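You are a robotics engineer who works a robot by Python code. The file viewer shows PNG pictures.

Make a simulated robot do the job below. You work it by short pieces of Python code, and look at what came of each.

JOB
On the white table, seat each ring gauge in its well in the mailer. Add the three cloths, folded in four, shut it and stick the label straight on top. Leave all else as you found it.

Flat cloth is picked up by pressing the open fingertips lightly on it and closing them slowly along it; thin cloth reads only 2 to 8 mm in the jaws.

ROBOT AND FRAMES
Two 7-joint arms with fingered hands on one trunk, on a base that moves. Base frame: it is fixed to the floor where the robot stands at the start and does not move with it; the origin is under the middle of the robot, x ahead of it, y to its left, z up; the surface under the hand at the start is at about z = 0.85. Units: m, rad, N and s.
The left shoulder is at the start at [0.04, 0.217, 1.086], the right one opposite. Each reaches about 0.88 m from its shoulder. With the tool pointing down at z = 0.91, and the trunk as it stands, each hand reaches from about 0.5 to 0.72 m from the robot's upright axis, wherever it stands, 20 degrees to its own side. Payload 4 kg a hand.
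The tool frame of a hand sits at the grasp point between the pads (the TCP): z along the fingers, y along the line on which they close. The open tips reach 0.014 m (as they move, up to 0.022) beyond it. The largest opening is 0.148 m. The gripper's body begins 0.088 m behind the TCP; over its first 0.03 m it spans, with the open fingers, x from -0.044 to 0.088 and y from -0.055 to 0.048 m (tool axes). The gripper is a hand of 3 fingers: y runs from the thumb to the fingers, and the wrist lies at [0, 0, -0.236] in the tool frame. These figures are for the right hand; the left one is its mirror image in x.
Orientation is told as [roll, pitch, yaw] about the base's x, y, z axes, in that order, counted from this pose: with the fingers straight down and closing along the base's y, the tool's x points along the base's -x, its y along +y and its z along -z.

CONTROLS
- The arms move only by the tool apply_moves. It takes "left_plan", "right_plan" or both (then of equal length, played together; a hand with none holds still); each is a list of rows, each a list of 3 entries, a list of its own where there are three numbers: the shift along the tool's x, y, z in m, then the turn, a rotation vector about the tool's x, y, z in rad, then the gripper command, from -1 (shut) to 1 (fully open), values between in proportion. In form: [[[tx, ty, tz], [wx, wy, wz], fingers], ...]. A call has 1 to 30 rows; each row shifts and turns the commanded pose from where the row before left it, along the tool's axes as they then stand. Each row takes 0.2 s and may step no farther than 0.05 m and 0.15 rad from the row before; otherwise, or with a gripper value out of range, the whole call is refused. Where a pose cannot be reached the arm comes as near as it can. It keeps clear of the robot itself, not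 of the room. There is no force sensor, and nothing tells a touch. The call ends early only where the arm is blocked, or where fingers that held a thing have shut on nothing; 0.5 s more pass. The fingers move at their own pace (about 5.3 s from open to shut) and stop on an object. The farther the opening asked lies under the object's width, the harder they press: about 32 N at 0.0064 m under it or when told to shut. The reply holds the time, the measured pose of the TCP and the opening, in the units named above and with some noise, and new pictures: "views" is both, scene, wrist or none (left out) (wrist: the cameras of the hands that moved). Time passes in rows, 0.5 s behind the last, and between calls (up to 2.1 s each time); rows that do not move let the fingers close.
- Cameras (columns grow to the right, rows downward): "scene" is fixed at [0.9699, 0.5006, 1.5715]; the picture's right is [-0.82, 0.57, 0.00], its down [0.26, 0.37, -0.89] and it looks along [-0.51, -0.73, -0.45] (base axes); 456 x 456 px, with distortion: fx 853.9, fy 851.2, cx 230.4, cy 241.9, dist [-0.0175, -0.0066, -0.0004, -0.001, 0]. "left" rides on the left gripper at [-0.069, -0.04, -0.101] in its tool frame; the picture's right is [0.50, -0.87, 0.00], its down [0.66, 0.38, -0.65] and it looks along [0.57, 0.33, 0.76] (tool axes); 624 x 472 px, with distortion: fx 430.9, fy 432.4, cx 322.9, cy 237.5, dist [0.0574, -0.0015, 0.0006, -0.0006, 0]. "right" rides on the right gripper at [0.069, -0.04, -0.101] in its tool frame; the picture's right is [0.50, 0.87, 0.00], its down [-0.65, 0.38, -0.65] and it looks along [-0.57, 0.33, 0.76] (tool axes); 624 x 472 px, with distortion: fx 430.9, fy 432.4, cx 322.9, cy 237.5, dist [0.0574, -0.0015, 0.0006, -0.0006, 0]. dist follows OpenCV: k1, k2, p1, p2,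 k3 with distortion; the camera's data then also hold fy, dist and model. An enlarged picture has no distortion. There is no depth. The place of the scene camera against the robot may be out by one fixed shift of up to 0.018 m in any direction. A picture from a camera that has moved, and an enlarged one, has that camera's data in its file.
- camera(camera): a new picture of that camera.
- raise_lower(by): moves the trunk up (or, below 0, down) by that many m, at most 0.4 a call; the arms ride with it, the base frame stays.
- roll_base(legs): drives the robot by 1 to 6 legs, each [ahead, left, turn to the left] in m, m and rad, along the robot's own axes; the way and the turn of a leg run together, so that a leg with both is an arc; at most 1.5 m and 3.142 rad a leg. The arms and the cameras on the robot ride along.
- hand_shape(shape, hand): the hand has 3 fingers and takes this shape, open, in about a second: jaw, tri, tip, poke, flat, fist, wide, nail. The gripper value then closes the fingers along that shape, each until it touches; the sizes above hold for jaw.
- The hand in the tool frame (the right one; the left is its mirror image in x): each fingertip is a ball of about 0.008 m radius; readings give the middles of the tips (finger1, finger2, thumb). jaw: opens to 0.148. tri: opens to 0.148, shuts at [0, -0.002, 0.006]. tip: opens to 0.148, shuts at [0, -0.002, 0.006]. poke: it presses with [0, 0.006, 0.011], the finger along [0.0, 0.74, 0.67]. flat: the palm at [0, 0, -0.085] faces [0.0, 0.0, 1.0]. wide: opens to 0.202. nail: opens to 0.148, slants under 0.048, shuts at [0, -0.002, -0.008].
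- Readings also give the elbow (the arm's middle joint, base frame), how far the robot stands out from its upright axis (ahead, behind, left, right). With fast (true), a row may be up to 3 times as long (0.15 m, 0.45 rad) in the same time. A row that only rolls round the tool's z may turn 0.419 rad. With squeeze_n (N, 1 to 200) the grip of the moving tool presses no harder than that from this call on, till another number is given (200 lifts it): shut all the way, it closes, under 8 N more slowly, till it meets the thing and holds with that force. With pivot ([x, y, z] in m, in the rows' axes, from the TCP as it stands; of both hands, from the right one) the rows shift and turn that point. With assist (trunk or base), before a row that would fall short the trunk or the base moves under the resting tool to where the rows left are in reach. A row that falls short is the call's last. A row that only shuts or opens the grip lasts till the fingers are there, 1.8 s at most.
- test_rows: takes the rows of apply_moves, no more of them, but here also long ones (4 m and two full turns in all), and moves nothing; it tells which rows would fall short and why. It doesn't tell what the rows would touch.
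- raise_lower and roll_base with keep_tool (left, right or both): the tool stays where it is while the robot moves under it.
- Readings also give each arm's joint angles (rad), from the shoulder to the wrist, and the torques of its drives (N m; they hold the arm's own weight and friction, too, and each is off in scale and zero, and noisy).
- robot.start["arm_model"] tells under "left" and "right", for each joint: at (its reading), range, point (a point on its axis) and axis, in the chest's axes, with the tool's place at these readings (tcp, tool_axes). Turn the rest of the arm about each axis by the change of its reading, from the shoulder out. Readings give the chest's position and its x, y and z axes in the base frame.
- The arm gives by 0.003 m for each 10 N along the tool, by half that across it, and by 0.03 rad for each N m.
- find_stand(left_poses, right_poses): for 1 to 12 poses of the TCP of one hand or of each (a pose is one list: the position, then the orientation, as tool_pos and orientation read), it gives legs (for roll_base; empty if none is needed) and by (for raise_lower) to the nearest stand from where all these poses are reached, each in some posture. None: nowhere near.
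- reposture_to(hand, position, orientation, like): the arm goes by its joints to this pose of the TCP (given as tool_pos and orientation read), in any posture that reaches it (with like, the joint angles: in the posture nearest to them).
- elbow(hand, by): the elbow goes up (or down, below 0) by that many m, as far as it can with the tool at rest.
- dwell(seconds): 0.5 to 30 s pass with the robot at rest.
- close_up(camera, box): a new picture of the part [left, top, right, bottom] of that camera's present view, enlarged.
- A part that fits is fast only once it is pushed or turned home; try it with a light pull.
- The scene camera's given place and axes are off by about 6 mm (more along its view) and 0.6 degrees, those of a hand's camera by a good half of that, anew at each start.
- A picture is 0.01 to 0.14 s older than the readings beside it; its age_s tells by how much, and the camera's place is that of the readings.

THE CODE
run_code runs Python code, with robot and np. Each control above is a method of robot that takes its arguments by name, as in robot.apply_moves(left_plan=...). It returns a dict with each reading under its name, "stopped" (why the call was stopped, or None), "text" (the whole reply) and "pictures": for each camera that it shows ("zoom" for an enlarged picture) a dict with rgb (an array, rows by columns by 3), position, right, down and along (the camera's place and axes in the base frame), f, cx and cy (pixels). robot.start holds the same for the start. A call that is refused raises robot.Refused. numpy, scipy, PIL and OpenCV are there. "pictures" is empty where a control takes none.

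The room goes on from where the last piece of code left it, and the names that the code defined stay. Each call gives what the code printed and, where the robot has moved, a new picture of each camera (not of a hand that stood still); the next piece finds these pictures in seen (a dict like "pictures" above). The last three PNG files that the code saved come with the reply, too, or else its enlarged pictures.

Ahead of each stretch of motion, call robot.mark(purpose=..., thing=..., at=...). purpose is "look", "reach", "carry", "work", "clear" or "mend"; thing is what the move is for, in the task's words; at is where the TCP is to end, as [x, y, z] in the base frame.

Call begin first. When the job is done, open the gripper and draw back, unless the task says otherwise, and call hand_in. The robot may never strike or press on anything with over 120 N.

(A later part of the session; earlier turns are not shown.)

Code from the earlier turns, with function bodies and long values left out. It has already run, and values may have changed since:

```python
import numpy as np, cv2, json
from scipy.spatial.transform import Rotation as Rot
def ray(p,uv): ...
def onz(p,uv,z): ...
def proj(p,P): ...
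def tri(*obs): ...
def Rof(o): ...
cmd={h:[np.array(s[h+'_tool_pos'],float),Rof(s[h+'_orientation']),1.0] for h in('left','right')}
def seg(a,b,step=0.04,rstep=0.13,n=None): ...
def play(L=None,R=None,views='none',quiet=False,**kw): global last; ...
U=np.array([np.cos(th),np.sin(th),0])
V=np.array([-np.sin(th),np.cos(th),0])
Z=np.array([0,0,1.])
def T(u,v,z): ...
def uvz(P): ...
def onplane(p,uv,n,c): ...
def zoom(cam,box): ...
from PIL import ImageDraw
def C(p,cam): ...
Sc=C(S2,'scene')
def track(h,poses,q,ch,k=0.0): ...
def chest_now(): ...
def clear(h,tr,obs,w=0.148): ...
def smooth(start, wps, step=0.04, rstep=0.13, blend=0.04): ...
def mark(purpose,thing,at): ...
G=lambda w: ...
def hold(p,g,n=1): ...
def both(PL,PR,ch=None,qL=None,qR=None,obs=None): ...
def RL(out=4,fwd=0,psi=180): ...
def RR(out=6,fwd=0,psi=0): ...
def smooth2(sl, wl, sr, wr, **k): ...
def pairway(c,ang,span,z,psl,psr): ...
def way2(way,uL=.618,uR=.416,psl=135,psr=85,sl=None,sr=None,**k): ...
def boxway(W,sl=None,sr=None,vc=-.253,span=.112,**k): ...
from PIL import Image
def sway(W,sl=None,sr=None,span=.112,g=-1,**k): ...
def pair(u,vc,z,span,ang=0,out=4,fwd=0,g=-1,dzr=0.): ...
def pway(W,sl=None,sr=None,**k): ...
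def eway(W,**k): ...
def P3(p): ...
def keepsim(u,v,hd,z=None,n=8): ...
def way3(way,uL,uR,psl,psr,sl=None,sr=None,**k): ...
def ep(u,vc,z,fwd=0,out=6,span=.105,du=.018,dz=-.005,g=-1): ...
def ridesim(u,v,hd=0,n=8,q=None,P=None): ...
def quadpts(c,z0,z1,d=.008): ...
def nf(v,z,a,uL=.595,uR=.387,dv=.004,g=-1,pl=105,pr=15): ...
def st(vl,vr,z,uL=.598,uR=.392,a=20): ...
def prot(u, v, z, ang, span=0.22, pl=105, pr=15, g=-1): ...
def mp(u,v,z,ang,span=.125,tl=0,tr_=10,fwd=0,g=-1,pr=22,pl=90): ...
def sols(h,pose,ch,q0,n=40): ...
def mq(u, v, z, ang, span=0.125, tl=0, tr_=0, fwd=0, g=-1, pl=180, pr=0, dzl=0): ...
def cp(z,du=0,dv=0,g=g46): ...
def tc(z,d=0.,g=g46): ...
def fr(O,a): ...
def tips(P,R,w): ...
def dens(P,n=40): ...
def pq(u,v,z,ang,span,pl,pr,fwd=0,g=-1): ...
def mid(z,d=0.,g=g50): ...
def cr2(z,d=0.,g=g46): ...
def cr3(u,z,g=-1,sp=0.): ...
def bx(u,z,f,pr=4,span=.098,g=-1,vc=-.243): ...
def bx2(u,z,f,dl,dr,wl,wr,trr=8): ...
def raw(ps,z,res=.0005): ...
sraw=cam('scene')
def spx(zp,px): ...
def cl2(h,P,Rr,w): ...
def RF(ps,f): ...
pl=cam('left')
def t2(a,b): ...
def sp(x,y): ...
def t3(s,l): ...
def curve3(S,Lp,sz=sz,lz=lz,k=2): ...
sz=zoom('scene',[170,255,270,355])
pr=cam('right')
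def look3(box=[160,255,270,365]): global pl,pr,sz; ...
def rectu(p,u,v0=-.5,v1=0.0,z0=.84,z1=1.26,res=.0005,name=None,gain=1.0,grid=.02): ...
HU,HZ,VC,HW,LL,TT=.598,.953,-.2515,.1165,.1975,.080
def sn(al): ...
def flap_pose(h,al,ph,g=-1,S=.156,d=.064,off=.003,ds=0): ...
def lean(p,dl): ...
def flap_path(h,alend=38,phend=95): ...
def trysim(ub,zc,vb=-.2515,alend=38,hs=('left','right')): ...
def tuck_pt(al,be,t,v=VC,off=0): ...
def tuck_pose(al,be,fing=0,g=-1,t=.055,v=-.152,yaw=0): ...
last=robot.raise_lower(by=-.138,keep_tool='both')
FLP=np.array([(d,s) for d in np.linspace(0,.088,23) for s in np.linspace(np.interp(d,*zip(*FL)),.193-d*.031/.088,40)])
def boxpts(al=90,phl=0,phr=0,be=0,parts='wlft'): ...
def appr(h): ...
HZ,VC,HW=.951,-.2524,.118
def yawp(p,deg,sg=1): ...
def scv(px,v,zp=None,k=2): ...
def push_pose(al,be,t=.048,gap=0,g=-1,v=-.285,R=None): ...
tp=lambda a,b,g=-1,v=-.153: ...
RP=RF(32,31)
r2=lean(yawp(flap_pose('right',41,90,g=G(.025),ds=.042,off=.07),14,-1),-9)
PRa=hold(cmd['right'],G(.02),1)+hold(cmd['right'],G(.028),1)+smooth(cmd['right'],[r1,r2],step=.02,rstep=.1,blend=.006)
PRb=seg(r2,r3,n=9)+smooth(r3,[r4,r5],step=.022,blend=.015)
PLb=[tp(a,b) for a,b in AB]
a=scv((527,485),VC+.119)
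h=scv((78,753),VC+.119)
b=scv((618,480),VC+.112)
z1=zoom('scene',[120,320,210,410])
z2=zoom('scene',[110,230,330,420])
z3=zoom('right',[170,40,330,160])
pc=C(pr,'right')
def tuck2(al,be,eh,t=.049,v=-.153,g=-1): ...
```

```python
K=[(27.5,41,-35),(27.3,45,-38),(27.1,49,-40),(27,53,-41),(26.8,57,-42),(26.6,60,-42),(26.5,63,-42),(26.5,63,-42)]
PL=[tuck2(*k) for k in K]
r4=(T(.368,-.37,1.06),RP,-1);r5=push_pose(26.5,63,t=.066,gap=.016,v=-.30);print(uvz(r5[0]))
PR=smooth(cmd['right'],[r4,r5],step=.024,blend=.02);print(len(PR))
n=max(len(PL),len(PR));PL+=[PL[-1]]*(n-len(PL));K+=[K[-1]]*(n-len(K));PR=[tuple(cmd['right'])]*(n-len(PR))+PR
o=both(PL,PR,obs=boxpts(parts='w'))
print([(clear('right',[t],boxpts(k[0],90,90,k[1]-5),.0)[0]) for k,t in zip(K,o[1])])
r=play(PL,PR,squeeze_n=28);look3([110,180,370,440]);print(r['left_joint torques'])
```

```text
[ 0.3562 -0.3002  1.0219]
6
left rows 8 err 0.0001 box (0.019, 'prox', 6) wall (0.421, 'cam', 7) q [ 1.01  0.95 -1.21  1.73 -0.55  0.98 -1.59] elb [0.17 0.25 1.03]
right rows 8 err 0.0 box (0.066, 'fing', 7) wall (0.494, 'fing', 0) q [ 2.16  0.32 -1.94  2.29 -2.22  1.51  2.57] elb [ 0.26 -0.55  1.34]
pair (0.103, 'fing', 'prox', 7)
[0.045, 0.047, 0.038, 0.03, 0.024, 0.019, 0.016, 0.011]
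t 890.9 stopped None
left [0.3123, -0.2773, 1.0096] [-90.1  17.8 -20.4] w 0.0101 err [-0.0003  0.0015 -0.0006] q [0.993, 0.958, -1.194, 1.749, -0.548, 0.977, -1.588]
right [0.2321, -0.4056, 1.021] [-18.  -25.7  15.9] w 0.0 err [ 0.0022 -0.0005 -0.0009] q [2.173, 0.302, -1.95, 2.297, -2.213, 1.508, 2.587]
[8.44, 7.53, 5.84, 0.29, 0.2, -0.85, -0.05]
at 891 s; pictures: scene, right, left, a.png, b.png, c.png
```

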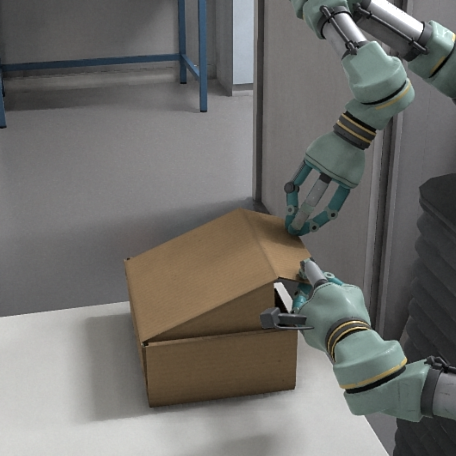

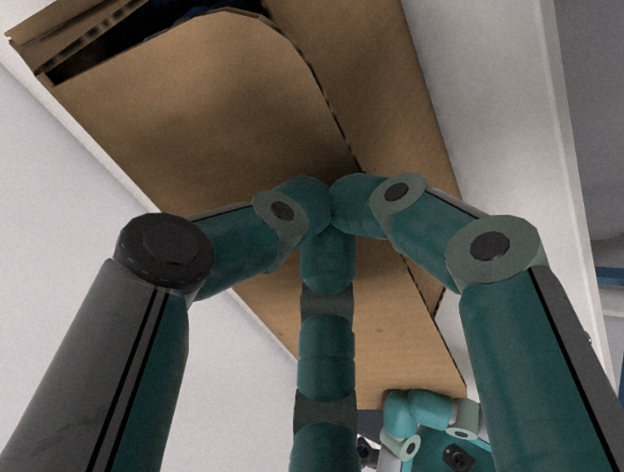

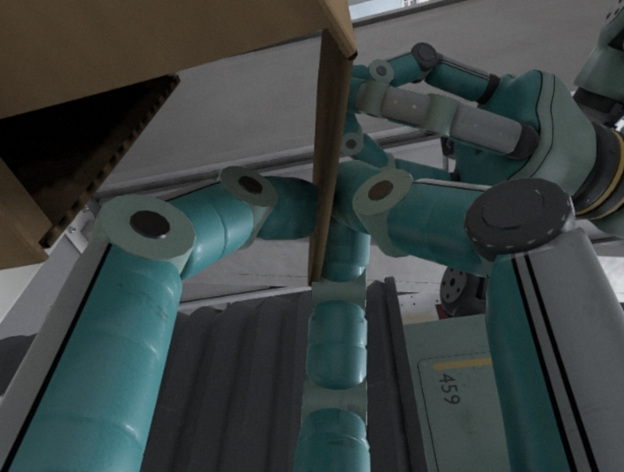

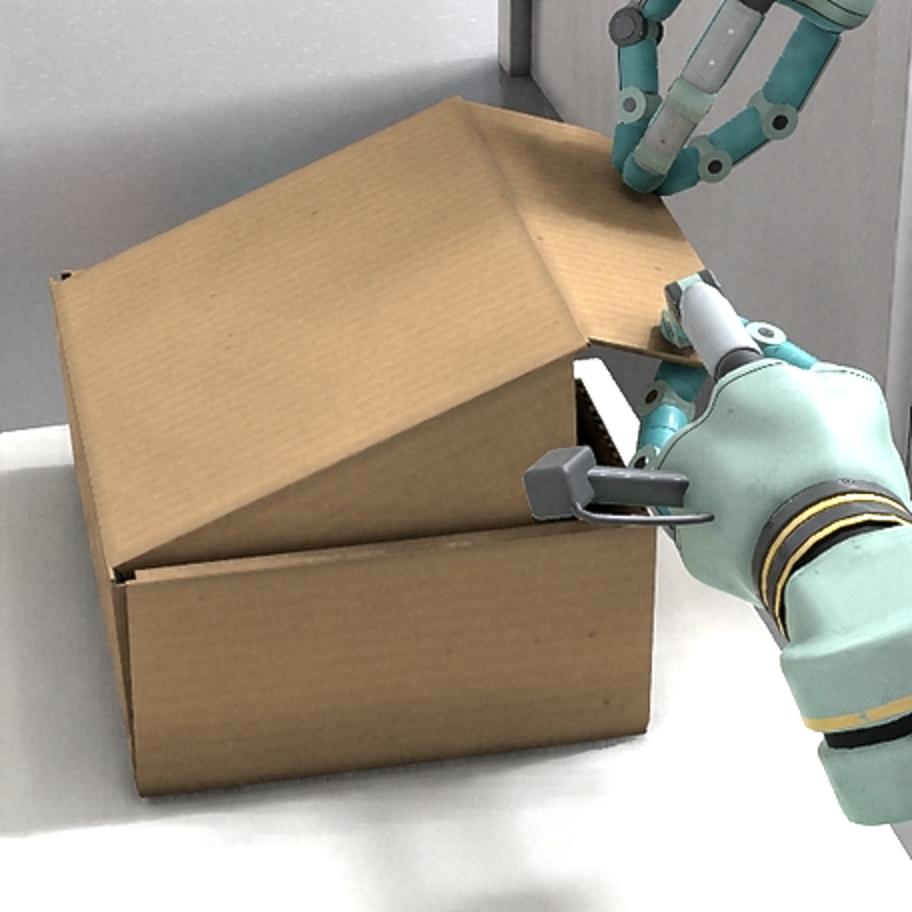

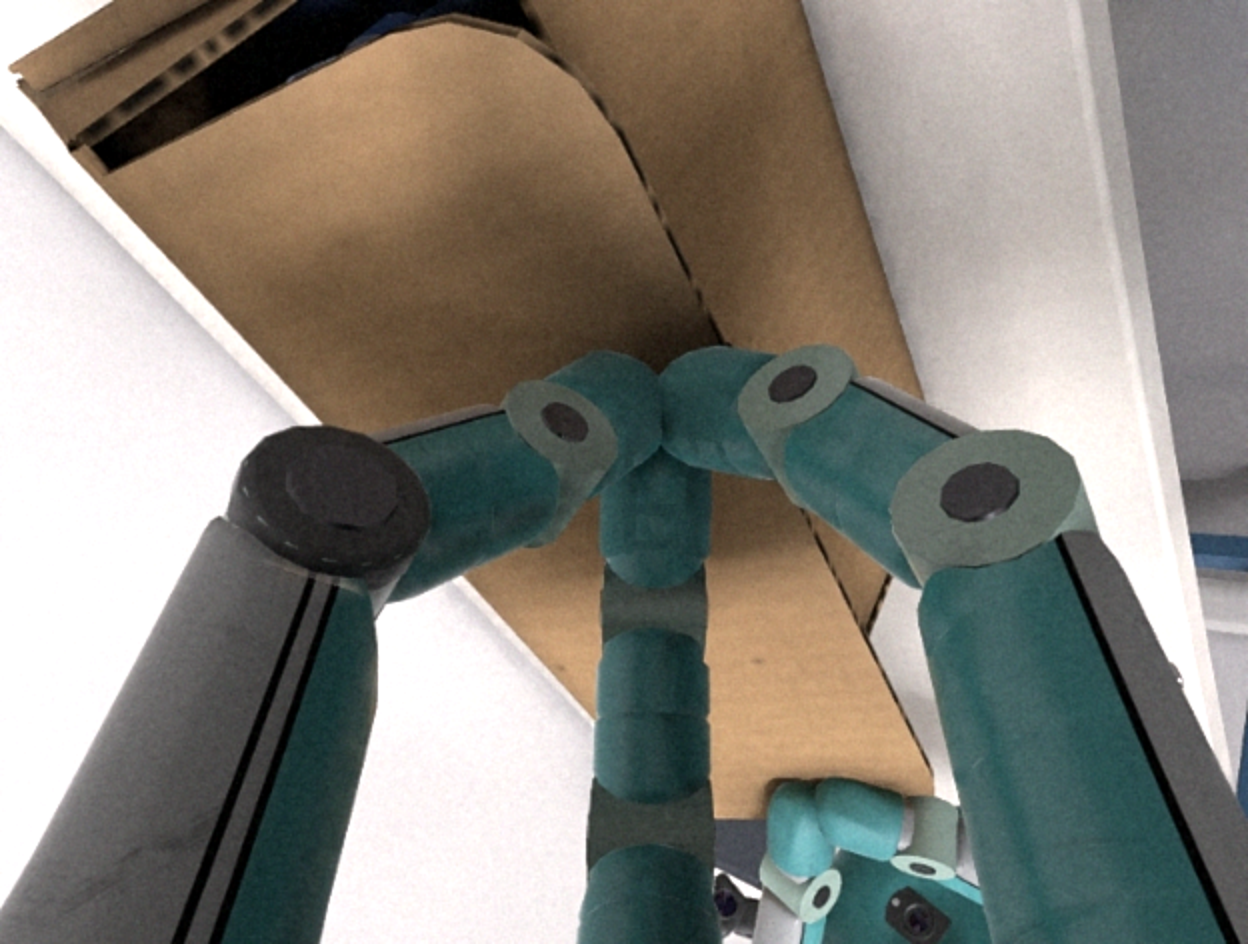

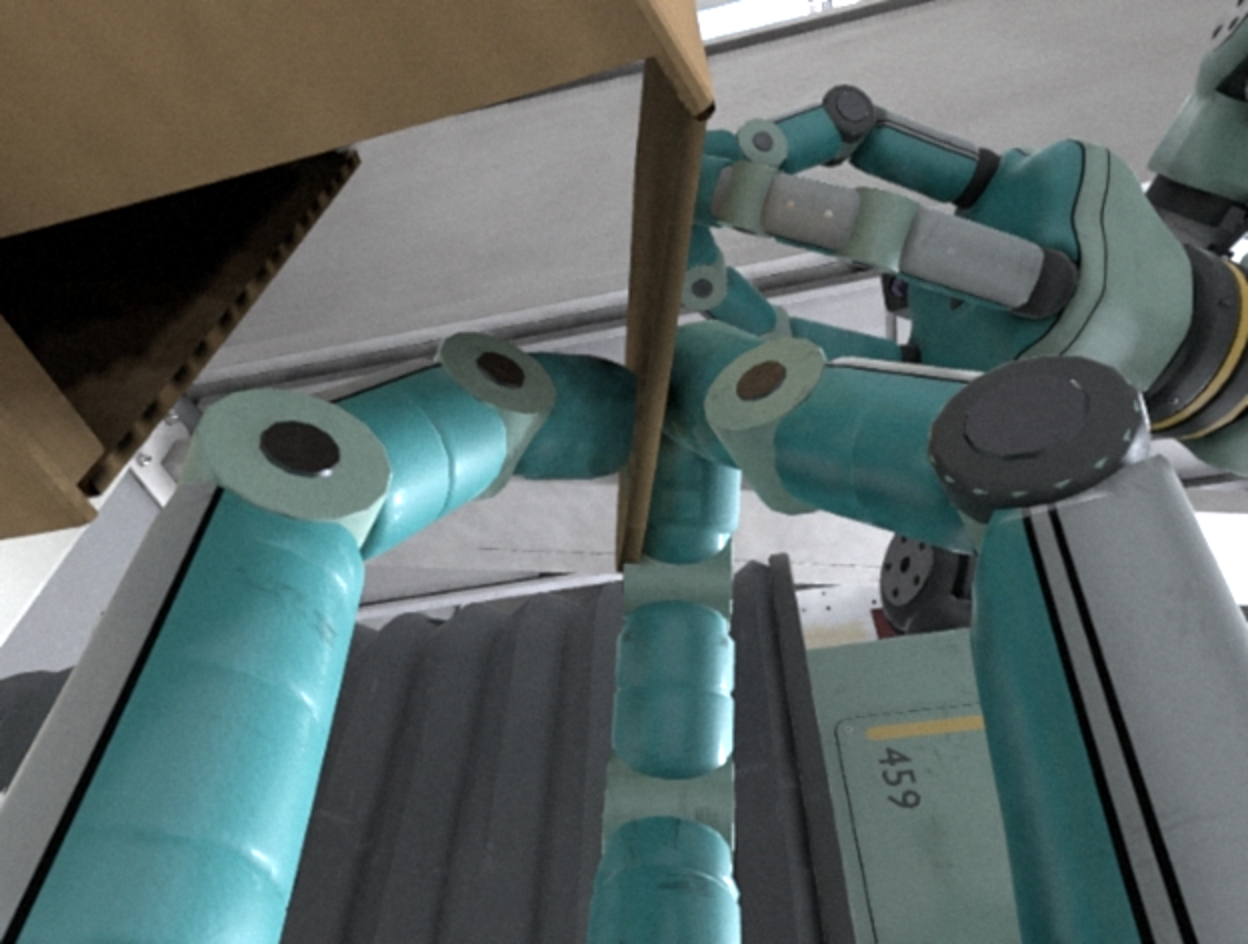

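```python
def scz(px,z,zp=None,k=2): return uvz(onz(Sc,spx(zp or sz,np.array(px)/k),z))
fBL=scz((139,797),.85);fFL=scz((648,733),.85);print('feet',fBL,fFL,np.degrees(np.arctan2(*(fBL-fFL)[1::-1])))
print('rim BL',scz((127,583),.949),'hinge L',scz((116,570),.951),'hinge R',scz((52,280),.951),'rim BR',scz((64,272),.951))
pc=C(pr,'right');lc=C(pl,'left')
def tr2(a,b):
    r=tri(a,b);return uvz(r[0]).round(4),np.round(r[1][0],4)
S_=lambda px:(Sc,spx(sz,np.array(px)/2))
print('creaseL',tr2(S_((588,344)),(lc,np.array((709,113))/2)))
print('creaseR',tr2(S_((459,97)),(pc,np.array((72,148))/2)))
print('rimFL',uvz(onz(lc,np.array((90,492))/2,.951)),'rimFR',uvz(onz(lc,np.array((354,152))/2,.951)))
for px in((530,20),(640,180),(722,340),(868,635)): print('front rim',uvz(onz(pc,np.array(px)/2,.951)))
for px in((800,0),(922,400)): print('front foot',uvz(onz(pc,np.array(px)/2,.85)))
print('flap edge',scv((690,362),-.142))
for px in((610,120),(690,290),(800,510),(932,775)): print('tip edge',[uvz(onz(pc,np.array(px)/2,z)).round(4) for z in(.99,1.0)])
```

```text
feet [ 0.6167 -0.1294  0.85  ] [ 0.4113 -0.1205  0.85  ] -2.484209020284572
rim BL [ 0.6166 -0.1303  0.949 ] hinge L [ 0.6197 -0.137   0.951 ] hinge R [ 0.6118 -0.3763  0.951 ] rim BR [ 0.6055 -0.3826  0.951 ]
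creaseL (array([ 0.4367, -0.1344,  1.0249]), np.float64(0.0001))
creaseR (array([ 0.4266, -0.3678,  1.0249]), np.float64(0.001))
rimFL [ 0.4142 -0.1234  0.951 ] rimFR [ 0.4109 -0.232   0.951 ]
front rim [ 0.4028 -0.3446  0.951 ]
front rim [ 0.3969 -0.3087  0.951 ]
front rim [ 0.3976 -0.2645  0.951 ]
front rim [ 0.4024 -0.137   0.951 ]
front foot [ 0.4047 -0.3007  0.85  ]
front foot [ 0.4124 -0.1476  0.85  ]
flap edge [ 0.3927 -0.142   1.0069]
tip edge [array([ 0.3615, -0.3367,  0.99  ]), array([ 0.3526, -0.3404,  1.    ])]
tip edge [array([ 0.3634, -0.3063,  0.99  ]), array([ 0.3542, -0.313 ,  1.    ])]
tip edge [array([ 0.3655, -0.2494,  0.99  ]), array([ 0.3561, -0.262 ,  1.    ])]
tip edge [array([ 0.3704, -0.133 ,  0.99  ]), array([ 0.3605, -0.1575,  1.    ])]
at 891 s; pictures: none, as the robot has not moved
```

```python
def setbox(u,v,z,gam):
    global H0,BU,BV,GAM
    GAM=gam;c,s=np.cos(np.radians(gam)),np.sin(np.radians(gam));BU=c*U+s*V;BV=-s*U+c*V;H0=T(u,v,z)
setbox(.615,-.258,.950,-2.4)
def sn(al):
    a=np.radians(al);return -np.cos(a)*BU+np.sin(a)*Z,-np.sin(a)*BU-np.cos(a)*Z
def tuck_pt(al,be,t,v=0,off=0):
    s,n=sn(al);b=np.radians(be);e=np.cos(b)*s+np.sin(b)*n;ni=-np.sin(b)*s+np.cos(b)*n
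    return H0+BV*v+LL*s+t*e-off*ni,e,ni
def boxpts(al=90,phl=90,phr=90,be=0,parts='wlft',lean_=.007):
    s,n=sn(al);H=H0;o=[];B0=H0-BU*lean_;B0=B0-Z*B0[2]
    if 'w' in parts:
        for u in np.arange(-.201,.002,.005):
            for z in np.linspace(.855,.951,12):
                for v in(.130,.122,-.122,-.13):o.append(B0+BU*u+BV*v+Z*z)
        for v in np.arange(-.13,.131,.005):
            for z in np.linspace(.855,.951,12): o+=[B0-BU*.201+BV*v+Z*z,B0+BU*lean_*(z-.85)/.1+BV*v+Z*z]
    if 'l' in parts: o+=[H+s*a+BV*b for a in np.linspace(0,LL,34) for b in np.linspace(-HW,HW,40)]
    if 'f' in parts:
        for sg,ph in((1,phl),(-1,phr)):
            p=np.radians(ph);o+=list(H+sg*HW*BV+FLP[:,1:2]*s+FLP[:,0:1]*(np.cos(p)*sg*BV+np.sin(p)*n))
    if 't' in parts:
        b=np.radians(be);e=np.cos(b)*s+np.sin(b)*n;o+=[H+s*LL+e*a+BV*c for a in np.linspace(0,TT,17) for c in np.linspace(-.112,.112,45)]
    return np.array(o)
def overlay(zp,al,be,name='a',gain=1.4,k=2,lean_=.007):
    im=Image.fromarray(np.clip(zp['rgb']*gain,0,255).astype(np.uint8)).resize((zp['rgb'].shape[1]*k,zp['rgb'].shape[0]*k));d=ImageDraw.Draw(im)
    s,n=sn(al);B0=H0-BU*lean_;B0=B0-Z*B0[2]
    pts=[H0+BV*x*HW+s*y for x in(1,-1) for y in(0,LL)]+[tuck_pt(al,be,t,x*.112)[0] for x in(1,-1) for t in(.03,.06)]+[tuck_pt(al,be,TT,x)[0] for x in(-.09,-.045,0,.045,.09)]+[B0+BU*a+BV*.13+Z*z for a in(.002,-.203) for z in(.85,.951)]
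    for P in pts:
        px=np.ravel(proj(Sc,P));q=np.ravel(proj(zp,np.array(sraw['position'])+ray(sraw,px)[0]))*k;d.ellipse([q[0]-2.5,q[1]-2.5,q[0]+2.5,q[1]+2.5],fill=(255,0,0))
    im.save(name+'.png')
overlay(sz,22.3,44.5)
def push_pose(al,be,t=.068,gap=0,g=-1,v=.005,R=None):
    R=RP if R is None else R
    P,e,ni=tuck_pt(al,be,t,v)
    tp=np.array([[.007,.004,.006],[-.007,.004,.006],[0,-.008,.006]])@R.T
    az=tp@BU;k=np.argsort(-az)[:2];c=tp[k].mean(0);dep=(tp@ni).max()-c@ni
    return (P-ni*(.010+gap+dep)-c,R,g)
print(uvz(cmd['right'][0]),uvz(push_pose(22.3,44.5)[0]),last['right_fingertips'])
for al,be in((22,60),(25,78),(27,92),(27,104),(22,103)): print(al,be,uvz(push_pose(al,be)[0]),uvz(tuck_pt(al,be,TT)[0]))
```

```text
[ 0.3562 -0.3002  1.0219] [ 0.3587 -0.2427  1.0133] [[0.0068, 0.0053, 0.0062], [-0.0067, 0.0052, 0.0062], [-0.0002, -0.0066, 0.0062]]
22 60 [ 0.3659 -0.243   0.9932] [ 0.3691 -0.2477  0.9747]
25 78 [ 0.3807 -0.2436  0.9884] [ 0.3881 -0.2485  0.9696]
27 92 [ 0.3947 -0.2442  0.9855] [ 0.4054 -0.2492  0.9672]
27 104 [ 0.4074 -0.2447  0.9788] [ 0.4212 -0.2499  0.9617]
22 103 [ 0.4048 -0.2446  0.9615] [ 0.4195 -0.2498  0.945 ]
at 891 s; pictures: a.png
```

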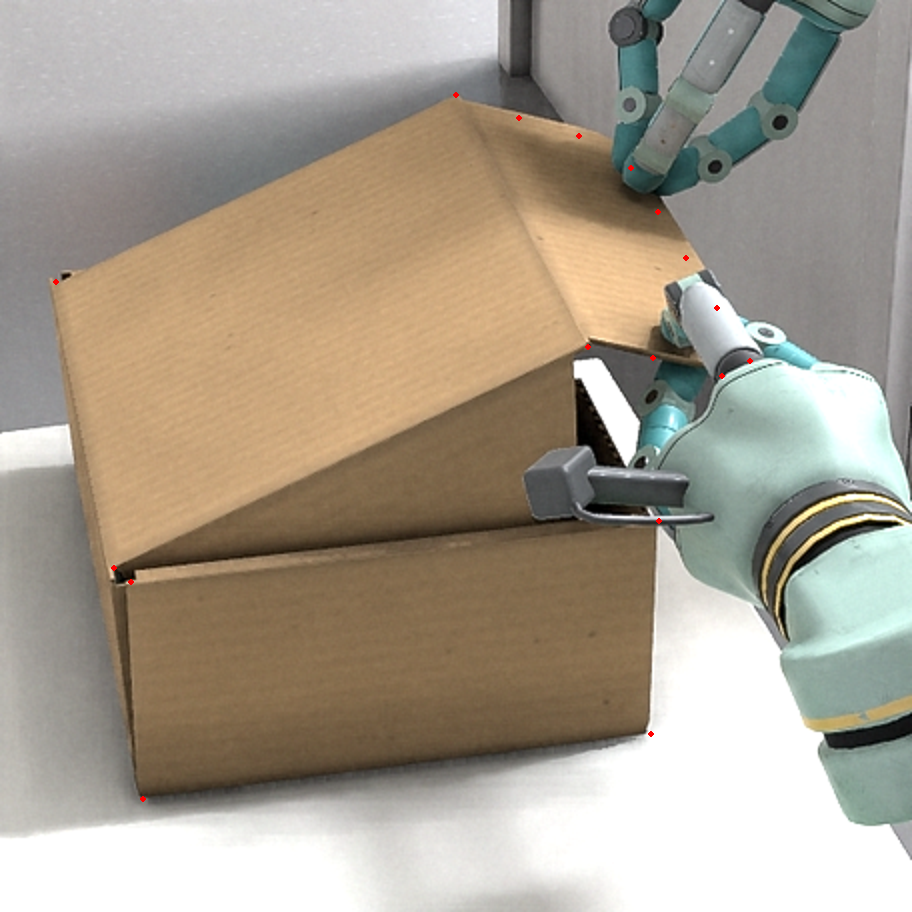

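```python
r4=push_pose(22.3,43,t=.067,gap=.008,v=-.005);r5=push_pose(22.3,43,t=.067,gap=-.002,v=.003)
PR=smooth(cmd['right'],[r4,r5],step=.018,blend=.008)
o=both([tuple(cmd['left'])]*len(PR),PR,obs=boxpts(parts='w'))
mark('reach','mailer tuck flap',r5[0])
r=play(None,PR);t0=np.array(r['left_joint torques']);print(t0,r['right_joint torques'])
r=play(hold(cmd['left'],G(.016),1)+hold(cmd['left'],G(.023),2),None);look3([110,180,370,440]);print(r['left_joint torques'],r['right_joint torques'],r['right_tool_pos']-cmd['right'][0]);overlay(sz,22.3,44)
```

```text
left rows 4 err 0.0001 box (0.019, 'prox', 0) wall (0.421, 'cam', 3) q [ 1.    0.94 -1.2   1.73 -0.55  0.97 -1.58] elb [0.17 0.25 1.03]
right rows 4 err 0.0 box (0.063, 'fing', 3) wall (0.516, 'fing', 3) q [ 2.13  0.16 -1.92  2.18 -2.2   1.51  2.62] elb [ 0.28 -0.49  1.34]
pair (0.054, 'fing', 'fing', 3)
t 892.3 stopped None
right [0.2536, -0.3551, 1.0147] [-18.  -25.7  15.8] w 0.0 err [ 0.0011 -0.0007  0.0009] q [2.131, 0.148, -1.906, 2.175, -2.201, 1.539, 2.609]
[ 9.04  7.19  8.94  1.    1.07 -0.22  0.09] [14.62, 1.92, 4.57, -0.46, -0.75, -0.64, -0.37]
t 895.2 stopped None
left [0.3137, -0.2791, 1.0095] [-90.   18.  -20.2] w 0.0238 err [ 0.0011 -0.0003 -0.0007] q [0.997, 0.958, -1.196, 1.751, -0.548, 0.969, -1.581]
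[8.58, 8.69, 6.85, 2.04, 0.52, 0.1, 0.0] [16.66, 3.3, 5.15, -0.15, -0.53, -0.24, -0.38] [ 0.0021 -0.0008 -0.0011]
at 895 s; pictures: scene, right, left, b.png, c.png, a.png
```

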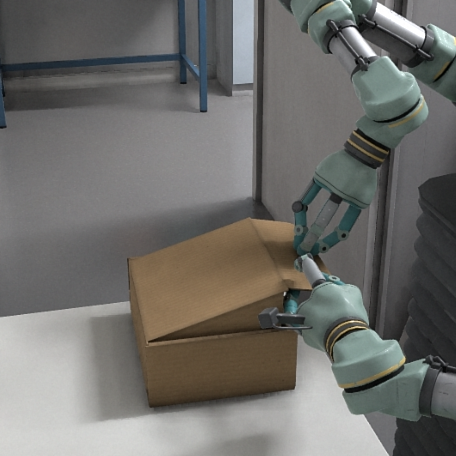

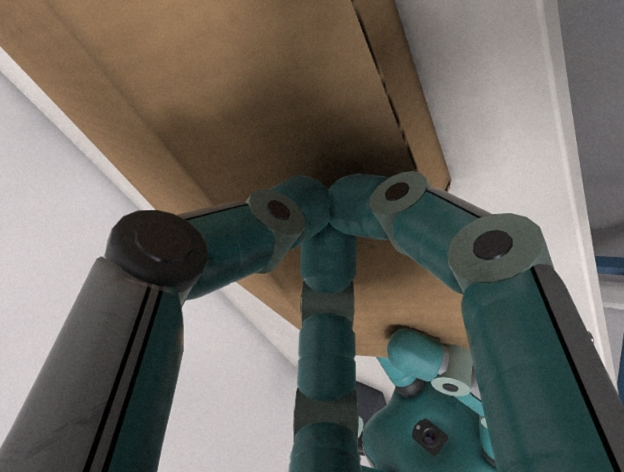

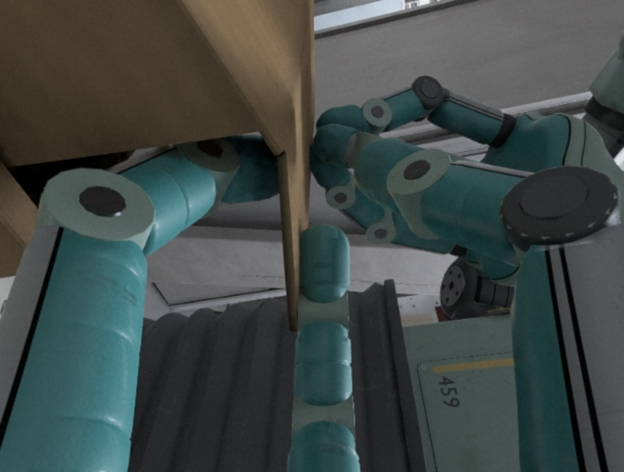

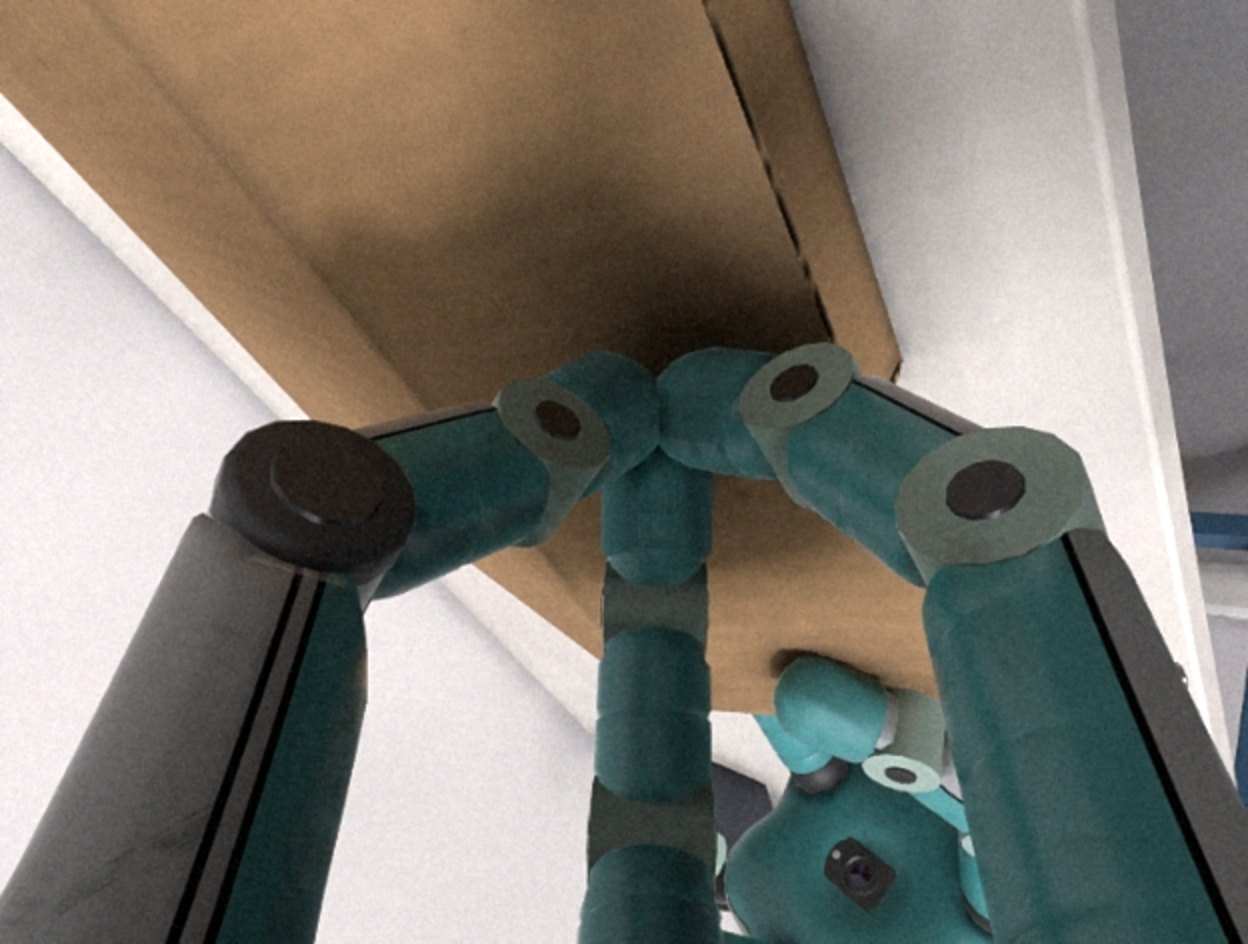

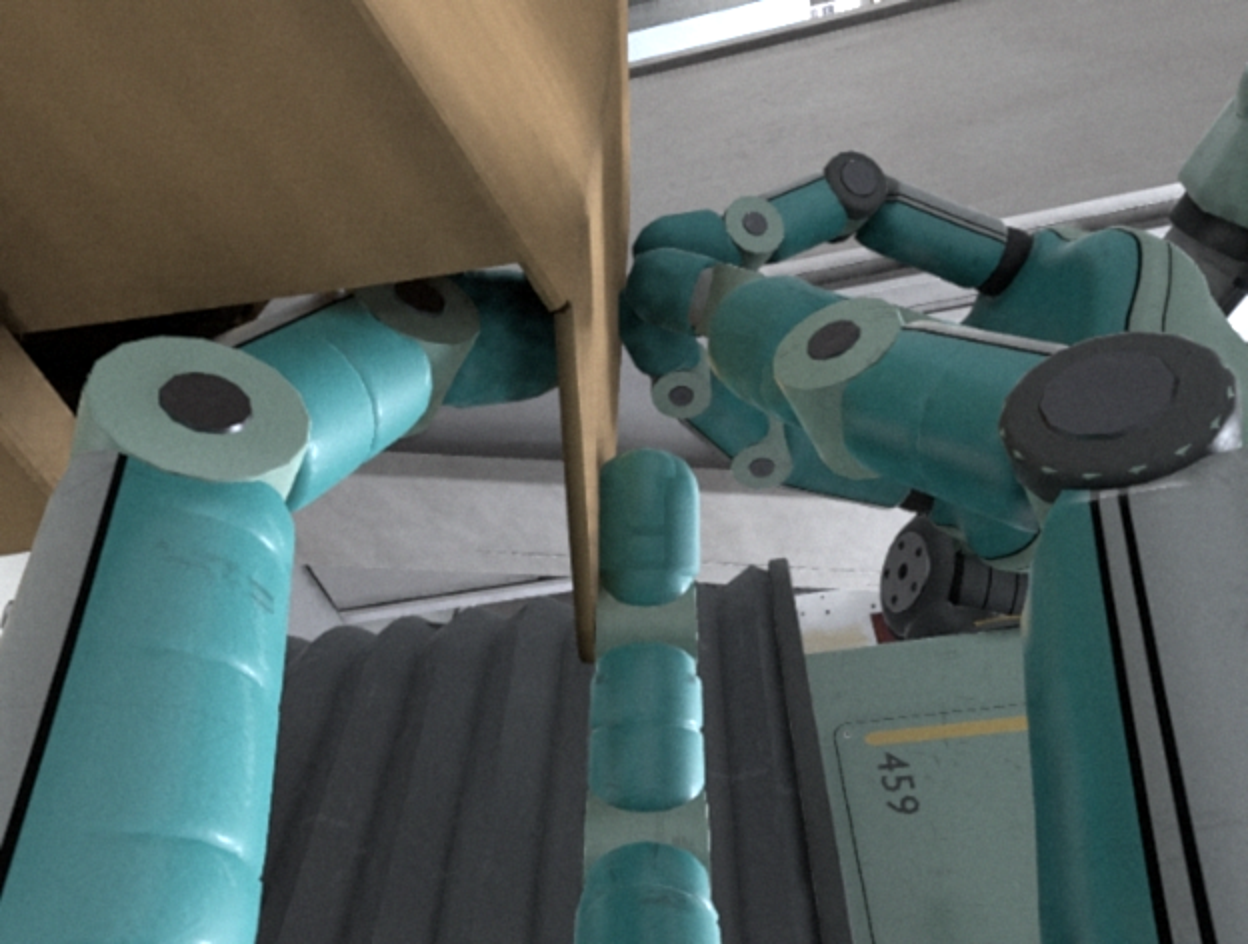

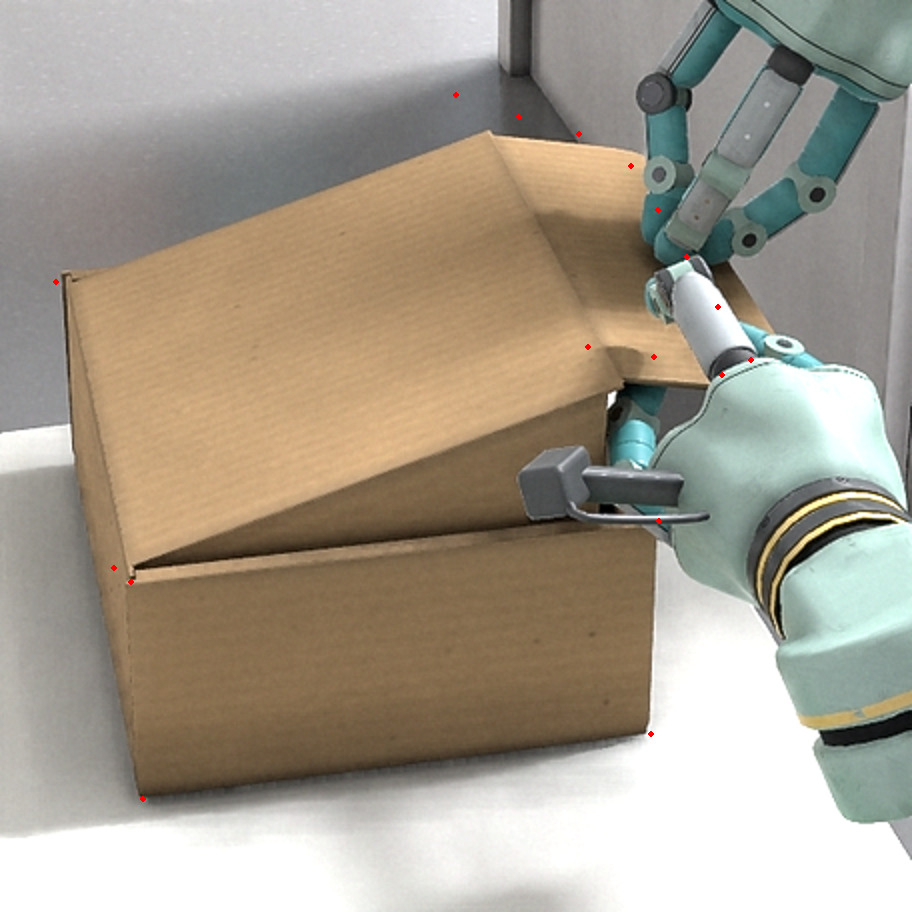

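```python
pc=C(pr,'right');lc=C(pl,'left')
print('hinge L',scz((136,568),.951),'hinge R',scz((72,281),.951),'feet',scz((139,797),.85),scz((648,733),.85))
print('creaseL',tr2(S_((624,384)),(lc,np.array((566,308))/2)),scv((624,384),-.1335),'creaseR',scv((489,131),-.369))
print('flap edge',scv((705,386),-.139),uvz(onplane(lc,np.array((588,660))/2,V,-.153)),uvz(onplane(lc,np.array((582,560))/2,V,-.139)))
def tipsW(h): 
    return [np.array(last[h+'_tool_pos'])+Rof(last[h+'_orientation'])@np.array(t) for t in last[h+'_fingertips']]
setbox(.608,-.258,.950,-2.4)
def inflap(P,al,be):
    O,e,ni=tuck_pt(al,be,0);d=P-O;return np.round([d@e,d@ni,d@BV],4)
for al,be in((16.5,28),):
    for h in('left','right'): print(h,[(uvz(p).round(4).tolist(),inflap(p,al,be).tolist()) for p in tipsW(h)])
overlay(sz,16.5,28,lean_=0)
```

```text
hinge L [ 0.6122 -0.1365  0.951 ] hinge R [ 0.6032 -0.3731  0.951 ] feet [ 0.6167 -0.1294  0.85  ] [ 0.4113 -0.1205  0.85  ]
creaseL (array([ 0.4225, -0.1331,  1.0064]), np.float64(0.0003)) [ 0.422  -0.1335  1.0059] creaseR [ 0.4118 -0.369   1.0049]
flap edge [ 0.3872 -0.139   0.9971] [ 0.3384 -0.153   0.9861] [ 0.3791 -0.139   0.9965]
left [([0.4045, -0.1586, 0.9943], [0.0201, 0.0079, 0.0908]), ([0.3723, -0.1584, 1.0045], [0.0496, -0.0084, 0.0897]), ([0.3964, -0.1582, 1.0274], [0.0214, -0.0261, 0.0908])]
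right [([0.3565, -0.2443, 1.0033], [0.0618, -0.0098, 0.0031]), ([0.3674, -0.2374, 1.0091], [0.0503, -0.0133, 0.0105]), ([0.3669, -0.2499, 1.0104], [0.0499, -0.0146, -0.002])]
at 895 s; pictures: a.png
```

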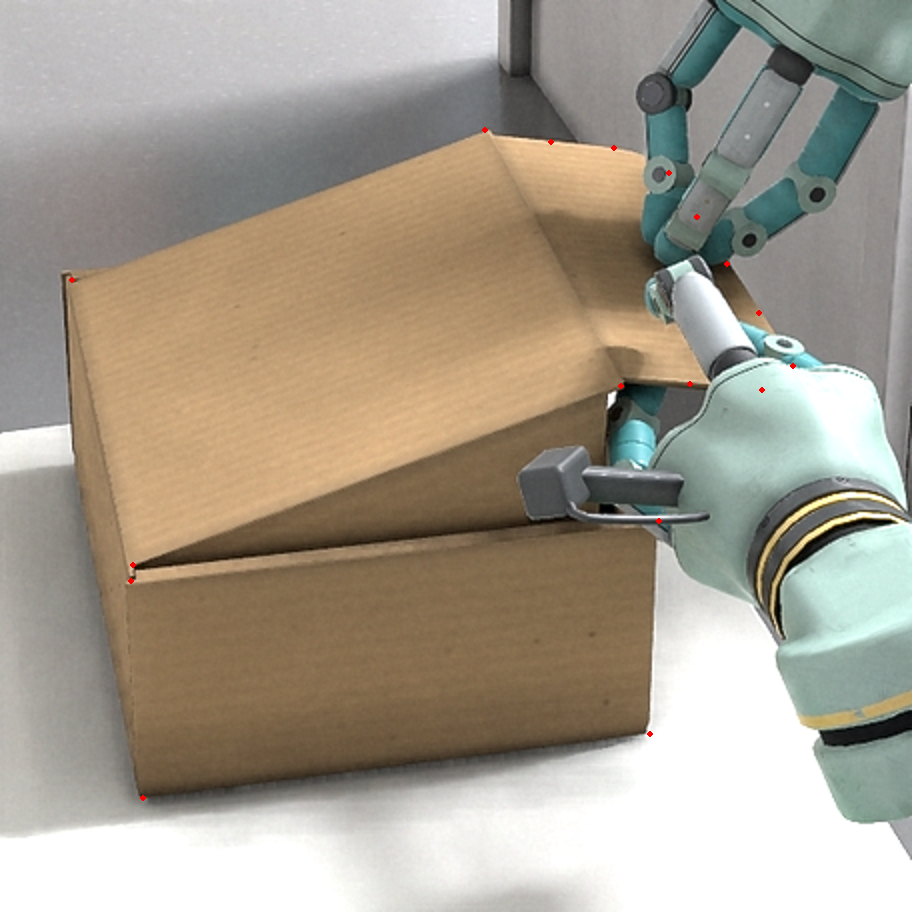

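```python
def Rside(eh):
    e=-np.cos(np.radians(eh))*BU+np.sin(np.radians(eh))*Z;ni=-np.sin(np.radians(eh))*BU-np.cos(np.radians(eh))*Z
    zt=-BV;y=-ni;return np.c_[np.cross(y,zt),y,zt]@Rot.from_euler('z',np.radians(120)).as_matrix()
TIPIN=np.array(last['left_fingertips'][0]);print(TIPIN)
def fulc(al,be,t=.038,gap=0,v=.092,deh=4,g=G(.024)):
    P,e,ni=tuck_pt(al,be,t,v);R=Rside(al-be+deh)
    return (P+ni*(.0085+gap)-R@TIPIN,R,g)
def RPt(tilt): return Rot.from_rotvec(Z*np.radians(GAM)).as_matrix()@RF(31,tilt)
pL=fulc(16.4,24,gap=.003);pR=push_pose(16.4,22,t=.070,gap=.002,R=RPt(9))
print(uvz(pL[0]),uvz(pR[0]),np.degrees(np.linalg.norm(Rot.from_matrix(cmd['left'][1].T@pL[1]).as_rotvec())))
PL=smooth(cmd['left'],[pL],step=.02,rstep=.11);n=len(PL);PR=seg(cmd['right'],(cmd['right'][0]+Z*.006,cmd['right'][1],-1),n=1);PR+=seg(PR[-1],pR,n=n-1)
o=both(PL,PR,obs=boxpts(16.4,90,90,24,'wlf',0))
for p in PL: print([inflap(p[0]+p[1]@np.array(t),16.4,24).tolist() for t in last['left_fingertips'][:2]])
for al,be in((20,35),(24,55),(27,72)):
    p=fulc(al,be);tr=track('left',[p]*4,o[0][-1][0],chest_now());print(al,be,clear('left',tr[-1:],boxpts(al,90,90,be,'wlf',0),.024)[:2],tr[-1][1])
```

```text
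[-0.0175  0.0103  0.0057]
[ 0.3856 -0.1509  1.0096] [ 0.3431 -0.242   1.0169] 38.472103627176786
left rows 7 err 0.0001 box (0.007, 'fing', 0) wall (0.419, 'cam', 2) q [ 1.12  0.96 -1.37  1.71 -0.44  1.02 -1.03] elb [0.17 0.25 1.05]
right rows 7 err 0.0001 box (0.044, 'fing', 0) wall (0.516, 'fing', 0) q [ 2.05  0.21 -1.82  1.93 -1.79  1.56  2.26] elb [ 0.29 -0.51  1.31]
pair (0.047, 'fing', 'prox', 6)
[[0.0223, 0.0089, 0.0908], [0.0517, -0.0077, 0.0899]]
[[0.0245, 0.0098, 0.0909], [0.0524, -0.0094, 0.0902]]
[[0.0274, 0.0106, 0.0911], [0.0529, -0.0115, 0.0907]]
[[0.0305, 0.0112, 0.0914], [0.0533, -0.0138, 0.0912]]
[[0.0335, 0.0115, 0.0916], [0.0534, -0.0158, 0.0916]]
[[0.036, 0.0116, 0.0918], [0.0533, -0.0175, 0.092]]
[[0.038, 0.0115, 0.092], [0.0531, -0.0187, 0.0923]]
20 35 (0.015, 'prox') 7.28041494259011e-07
24 55 (0.011, 'fing') 9.535518007341019e-06
27 72 (-0.001, 'fing') 3.0581777632804384e-07
at 895 s; pictures: none, as the robot has not moved
```

```python
fulc.__defaults__=(.040,0,.092,10,G(.024))
pL=fulc(16.4,24,gap=.003,deh=4)
PL=smooth(cmd['left'],[pL],step=.02,rstep=.11);n=len(PL);PR=seg(cmd['right'],(cmd['right'][0]+Z*.006,cmd['right'][1],-1),n=1);PR+=seg(PR[-1],pR,n=n-1)
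mark('mend','mailer tuck flap: new contact points',pL[0])
r=play(PL,PR);look3([110,180,370,440]);overlay(sz,16.4,22,lean_=0)
for al,be in((24,55),(27,68),(27,72)):
    p=fulc(al,be);tr=track('left',[p]*4,last['left_joint angles'],chest_now());print(al,be,clear('left',tr[-1:],boxpts(al,90,90,be,'wlf',0),.024)[:2],tr[-1][1])
```

```text
t 898.1 stopped None
left [0.3079, -0.2753, 1.0088] [-90.2  56.4 -22.8] w 0.0255 err [ 0.0005 -0.0008 -0.0005] q [1.122, 0.972, -1.379, 1.733, -0.428, 1.012, -1.042]
right [0.2396, -0.3461, 1.0158] [-4.7 -7.7  8.5] w 0.0 err [ 0.0017 -0.0001 -0.0011] q [2.059, 0.199, -1.819, 1.927, -1.78, 1.553, 2.271]
24 55 (0.014, 'fing') 4.057710914850315e-07
27 68 (0.004, 'fing') 3.442143588975712e-07
27 72 (0.001, 'fing') 8.777510565771501e-07
at 898 s; pictures: scene, right, left, b.png, c.png, a.png
```

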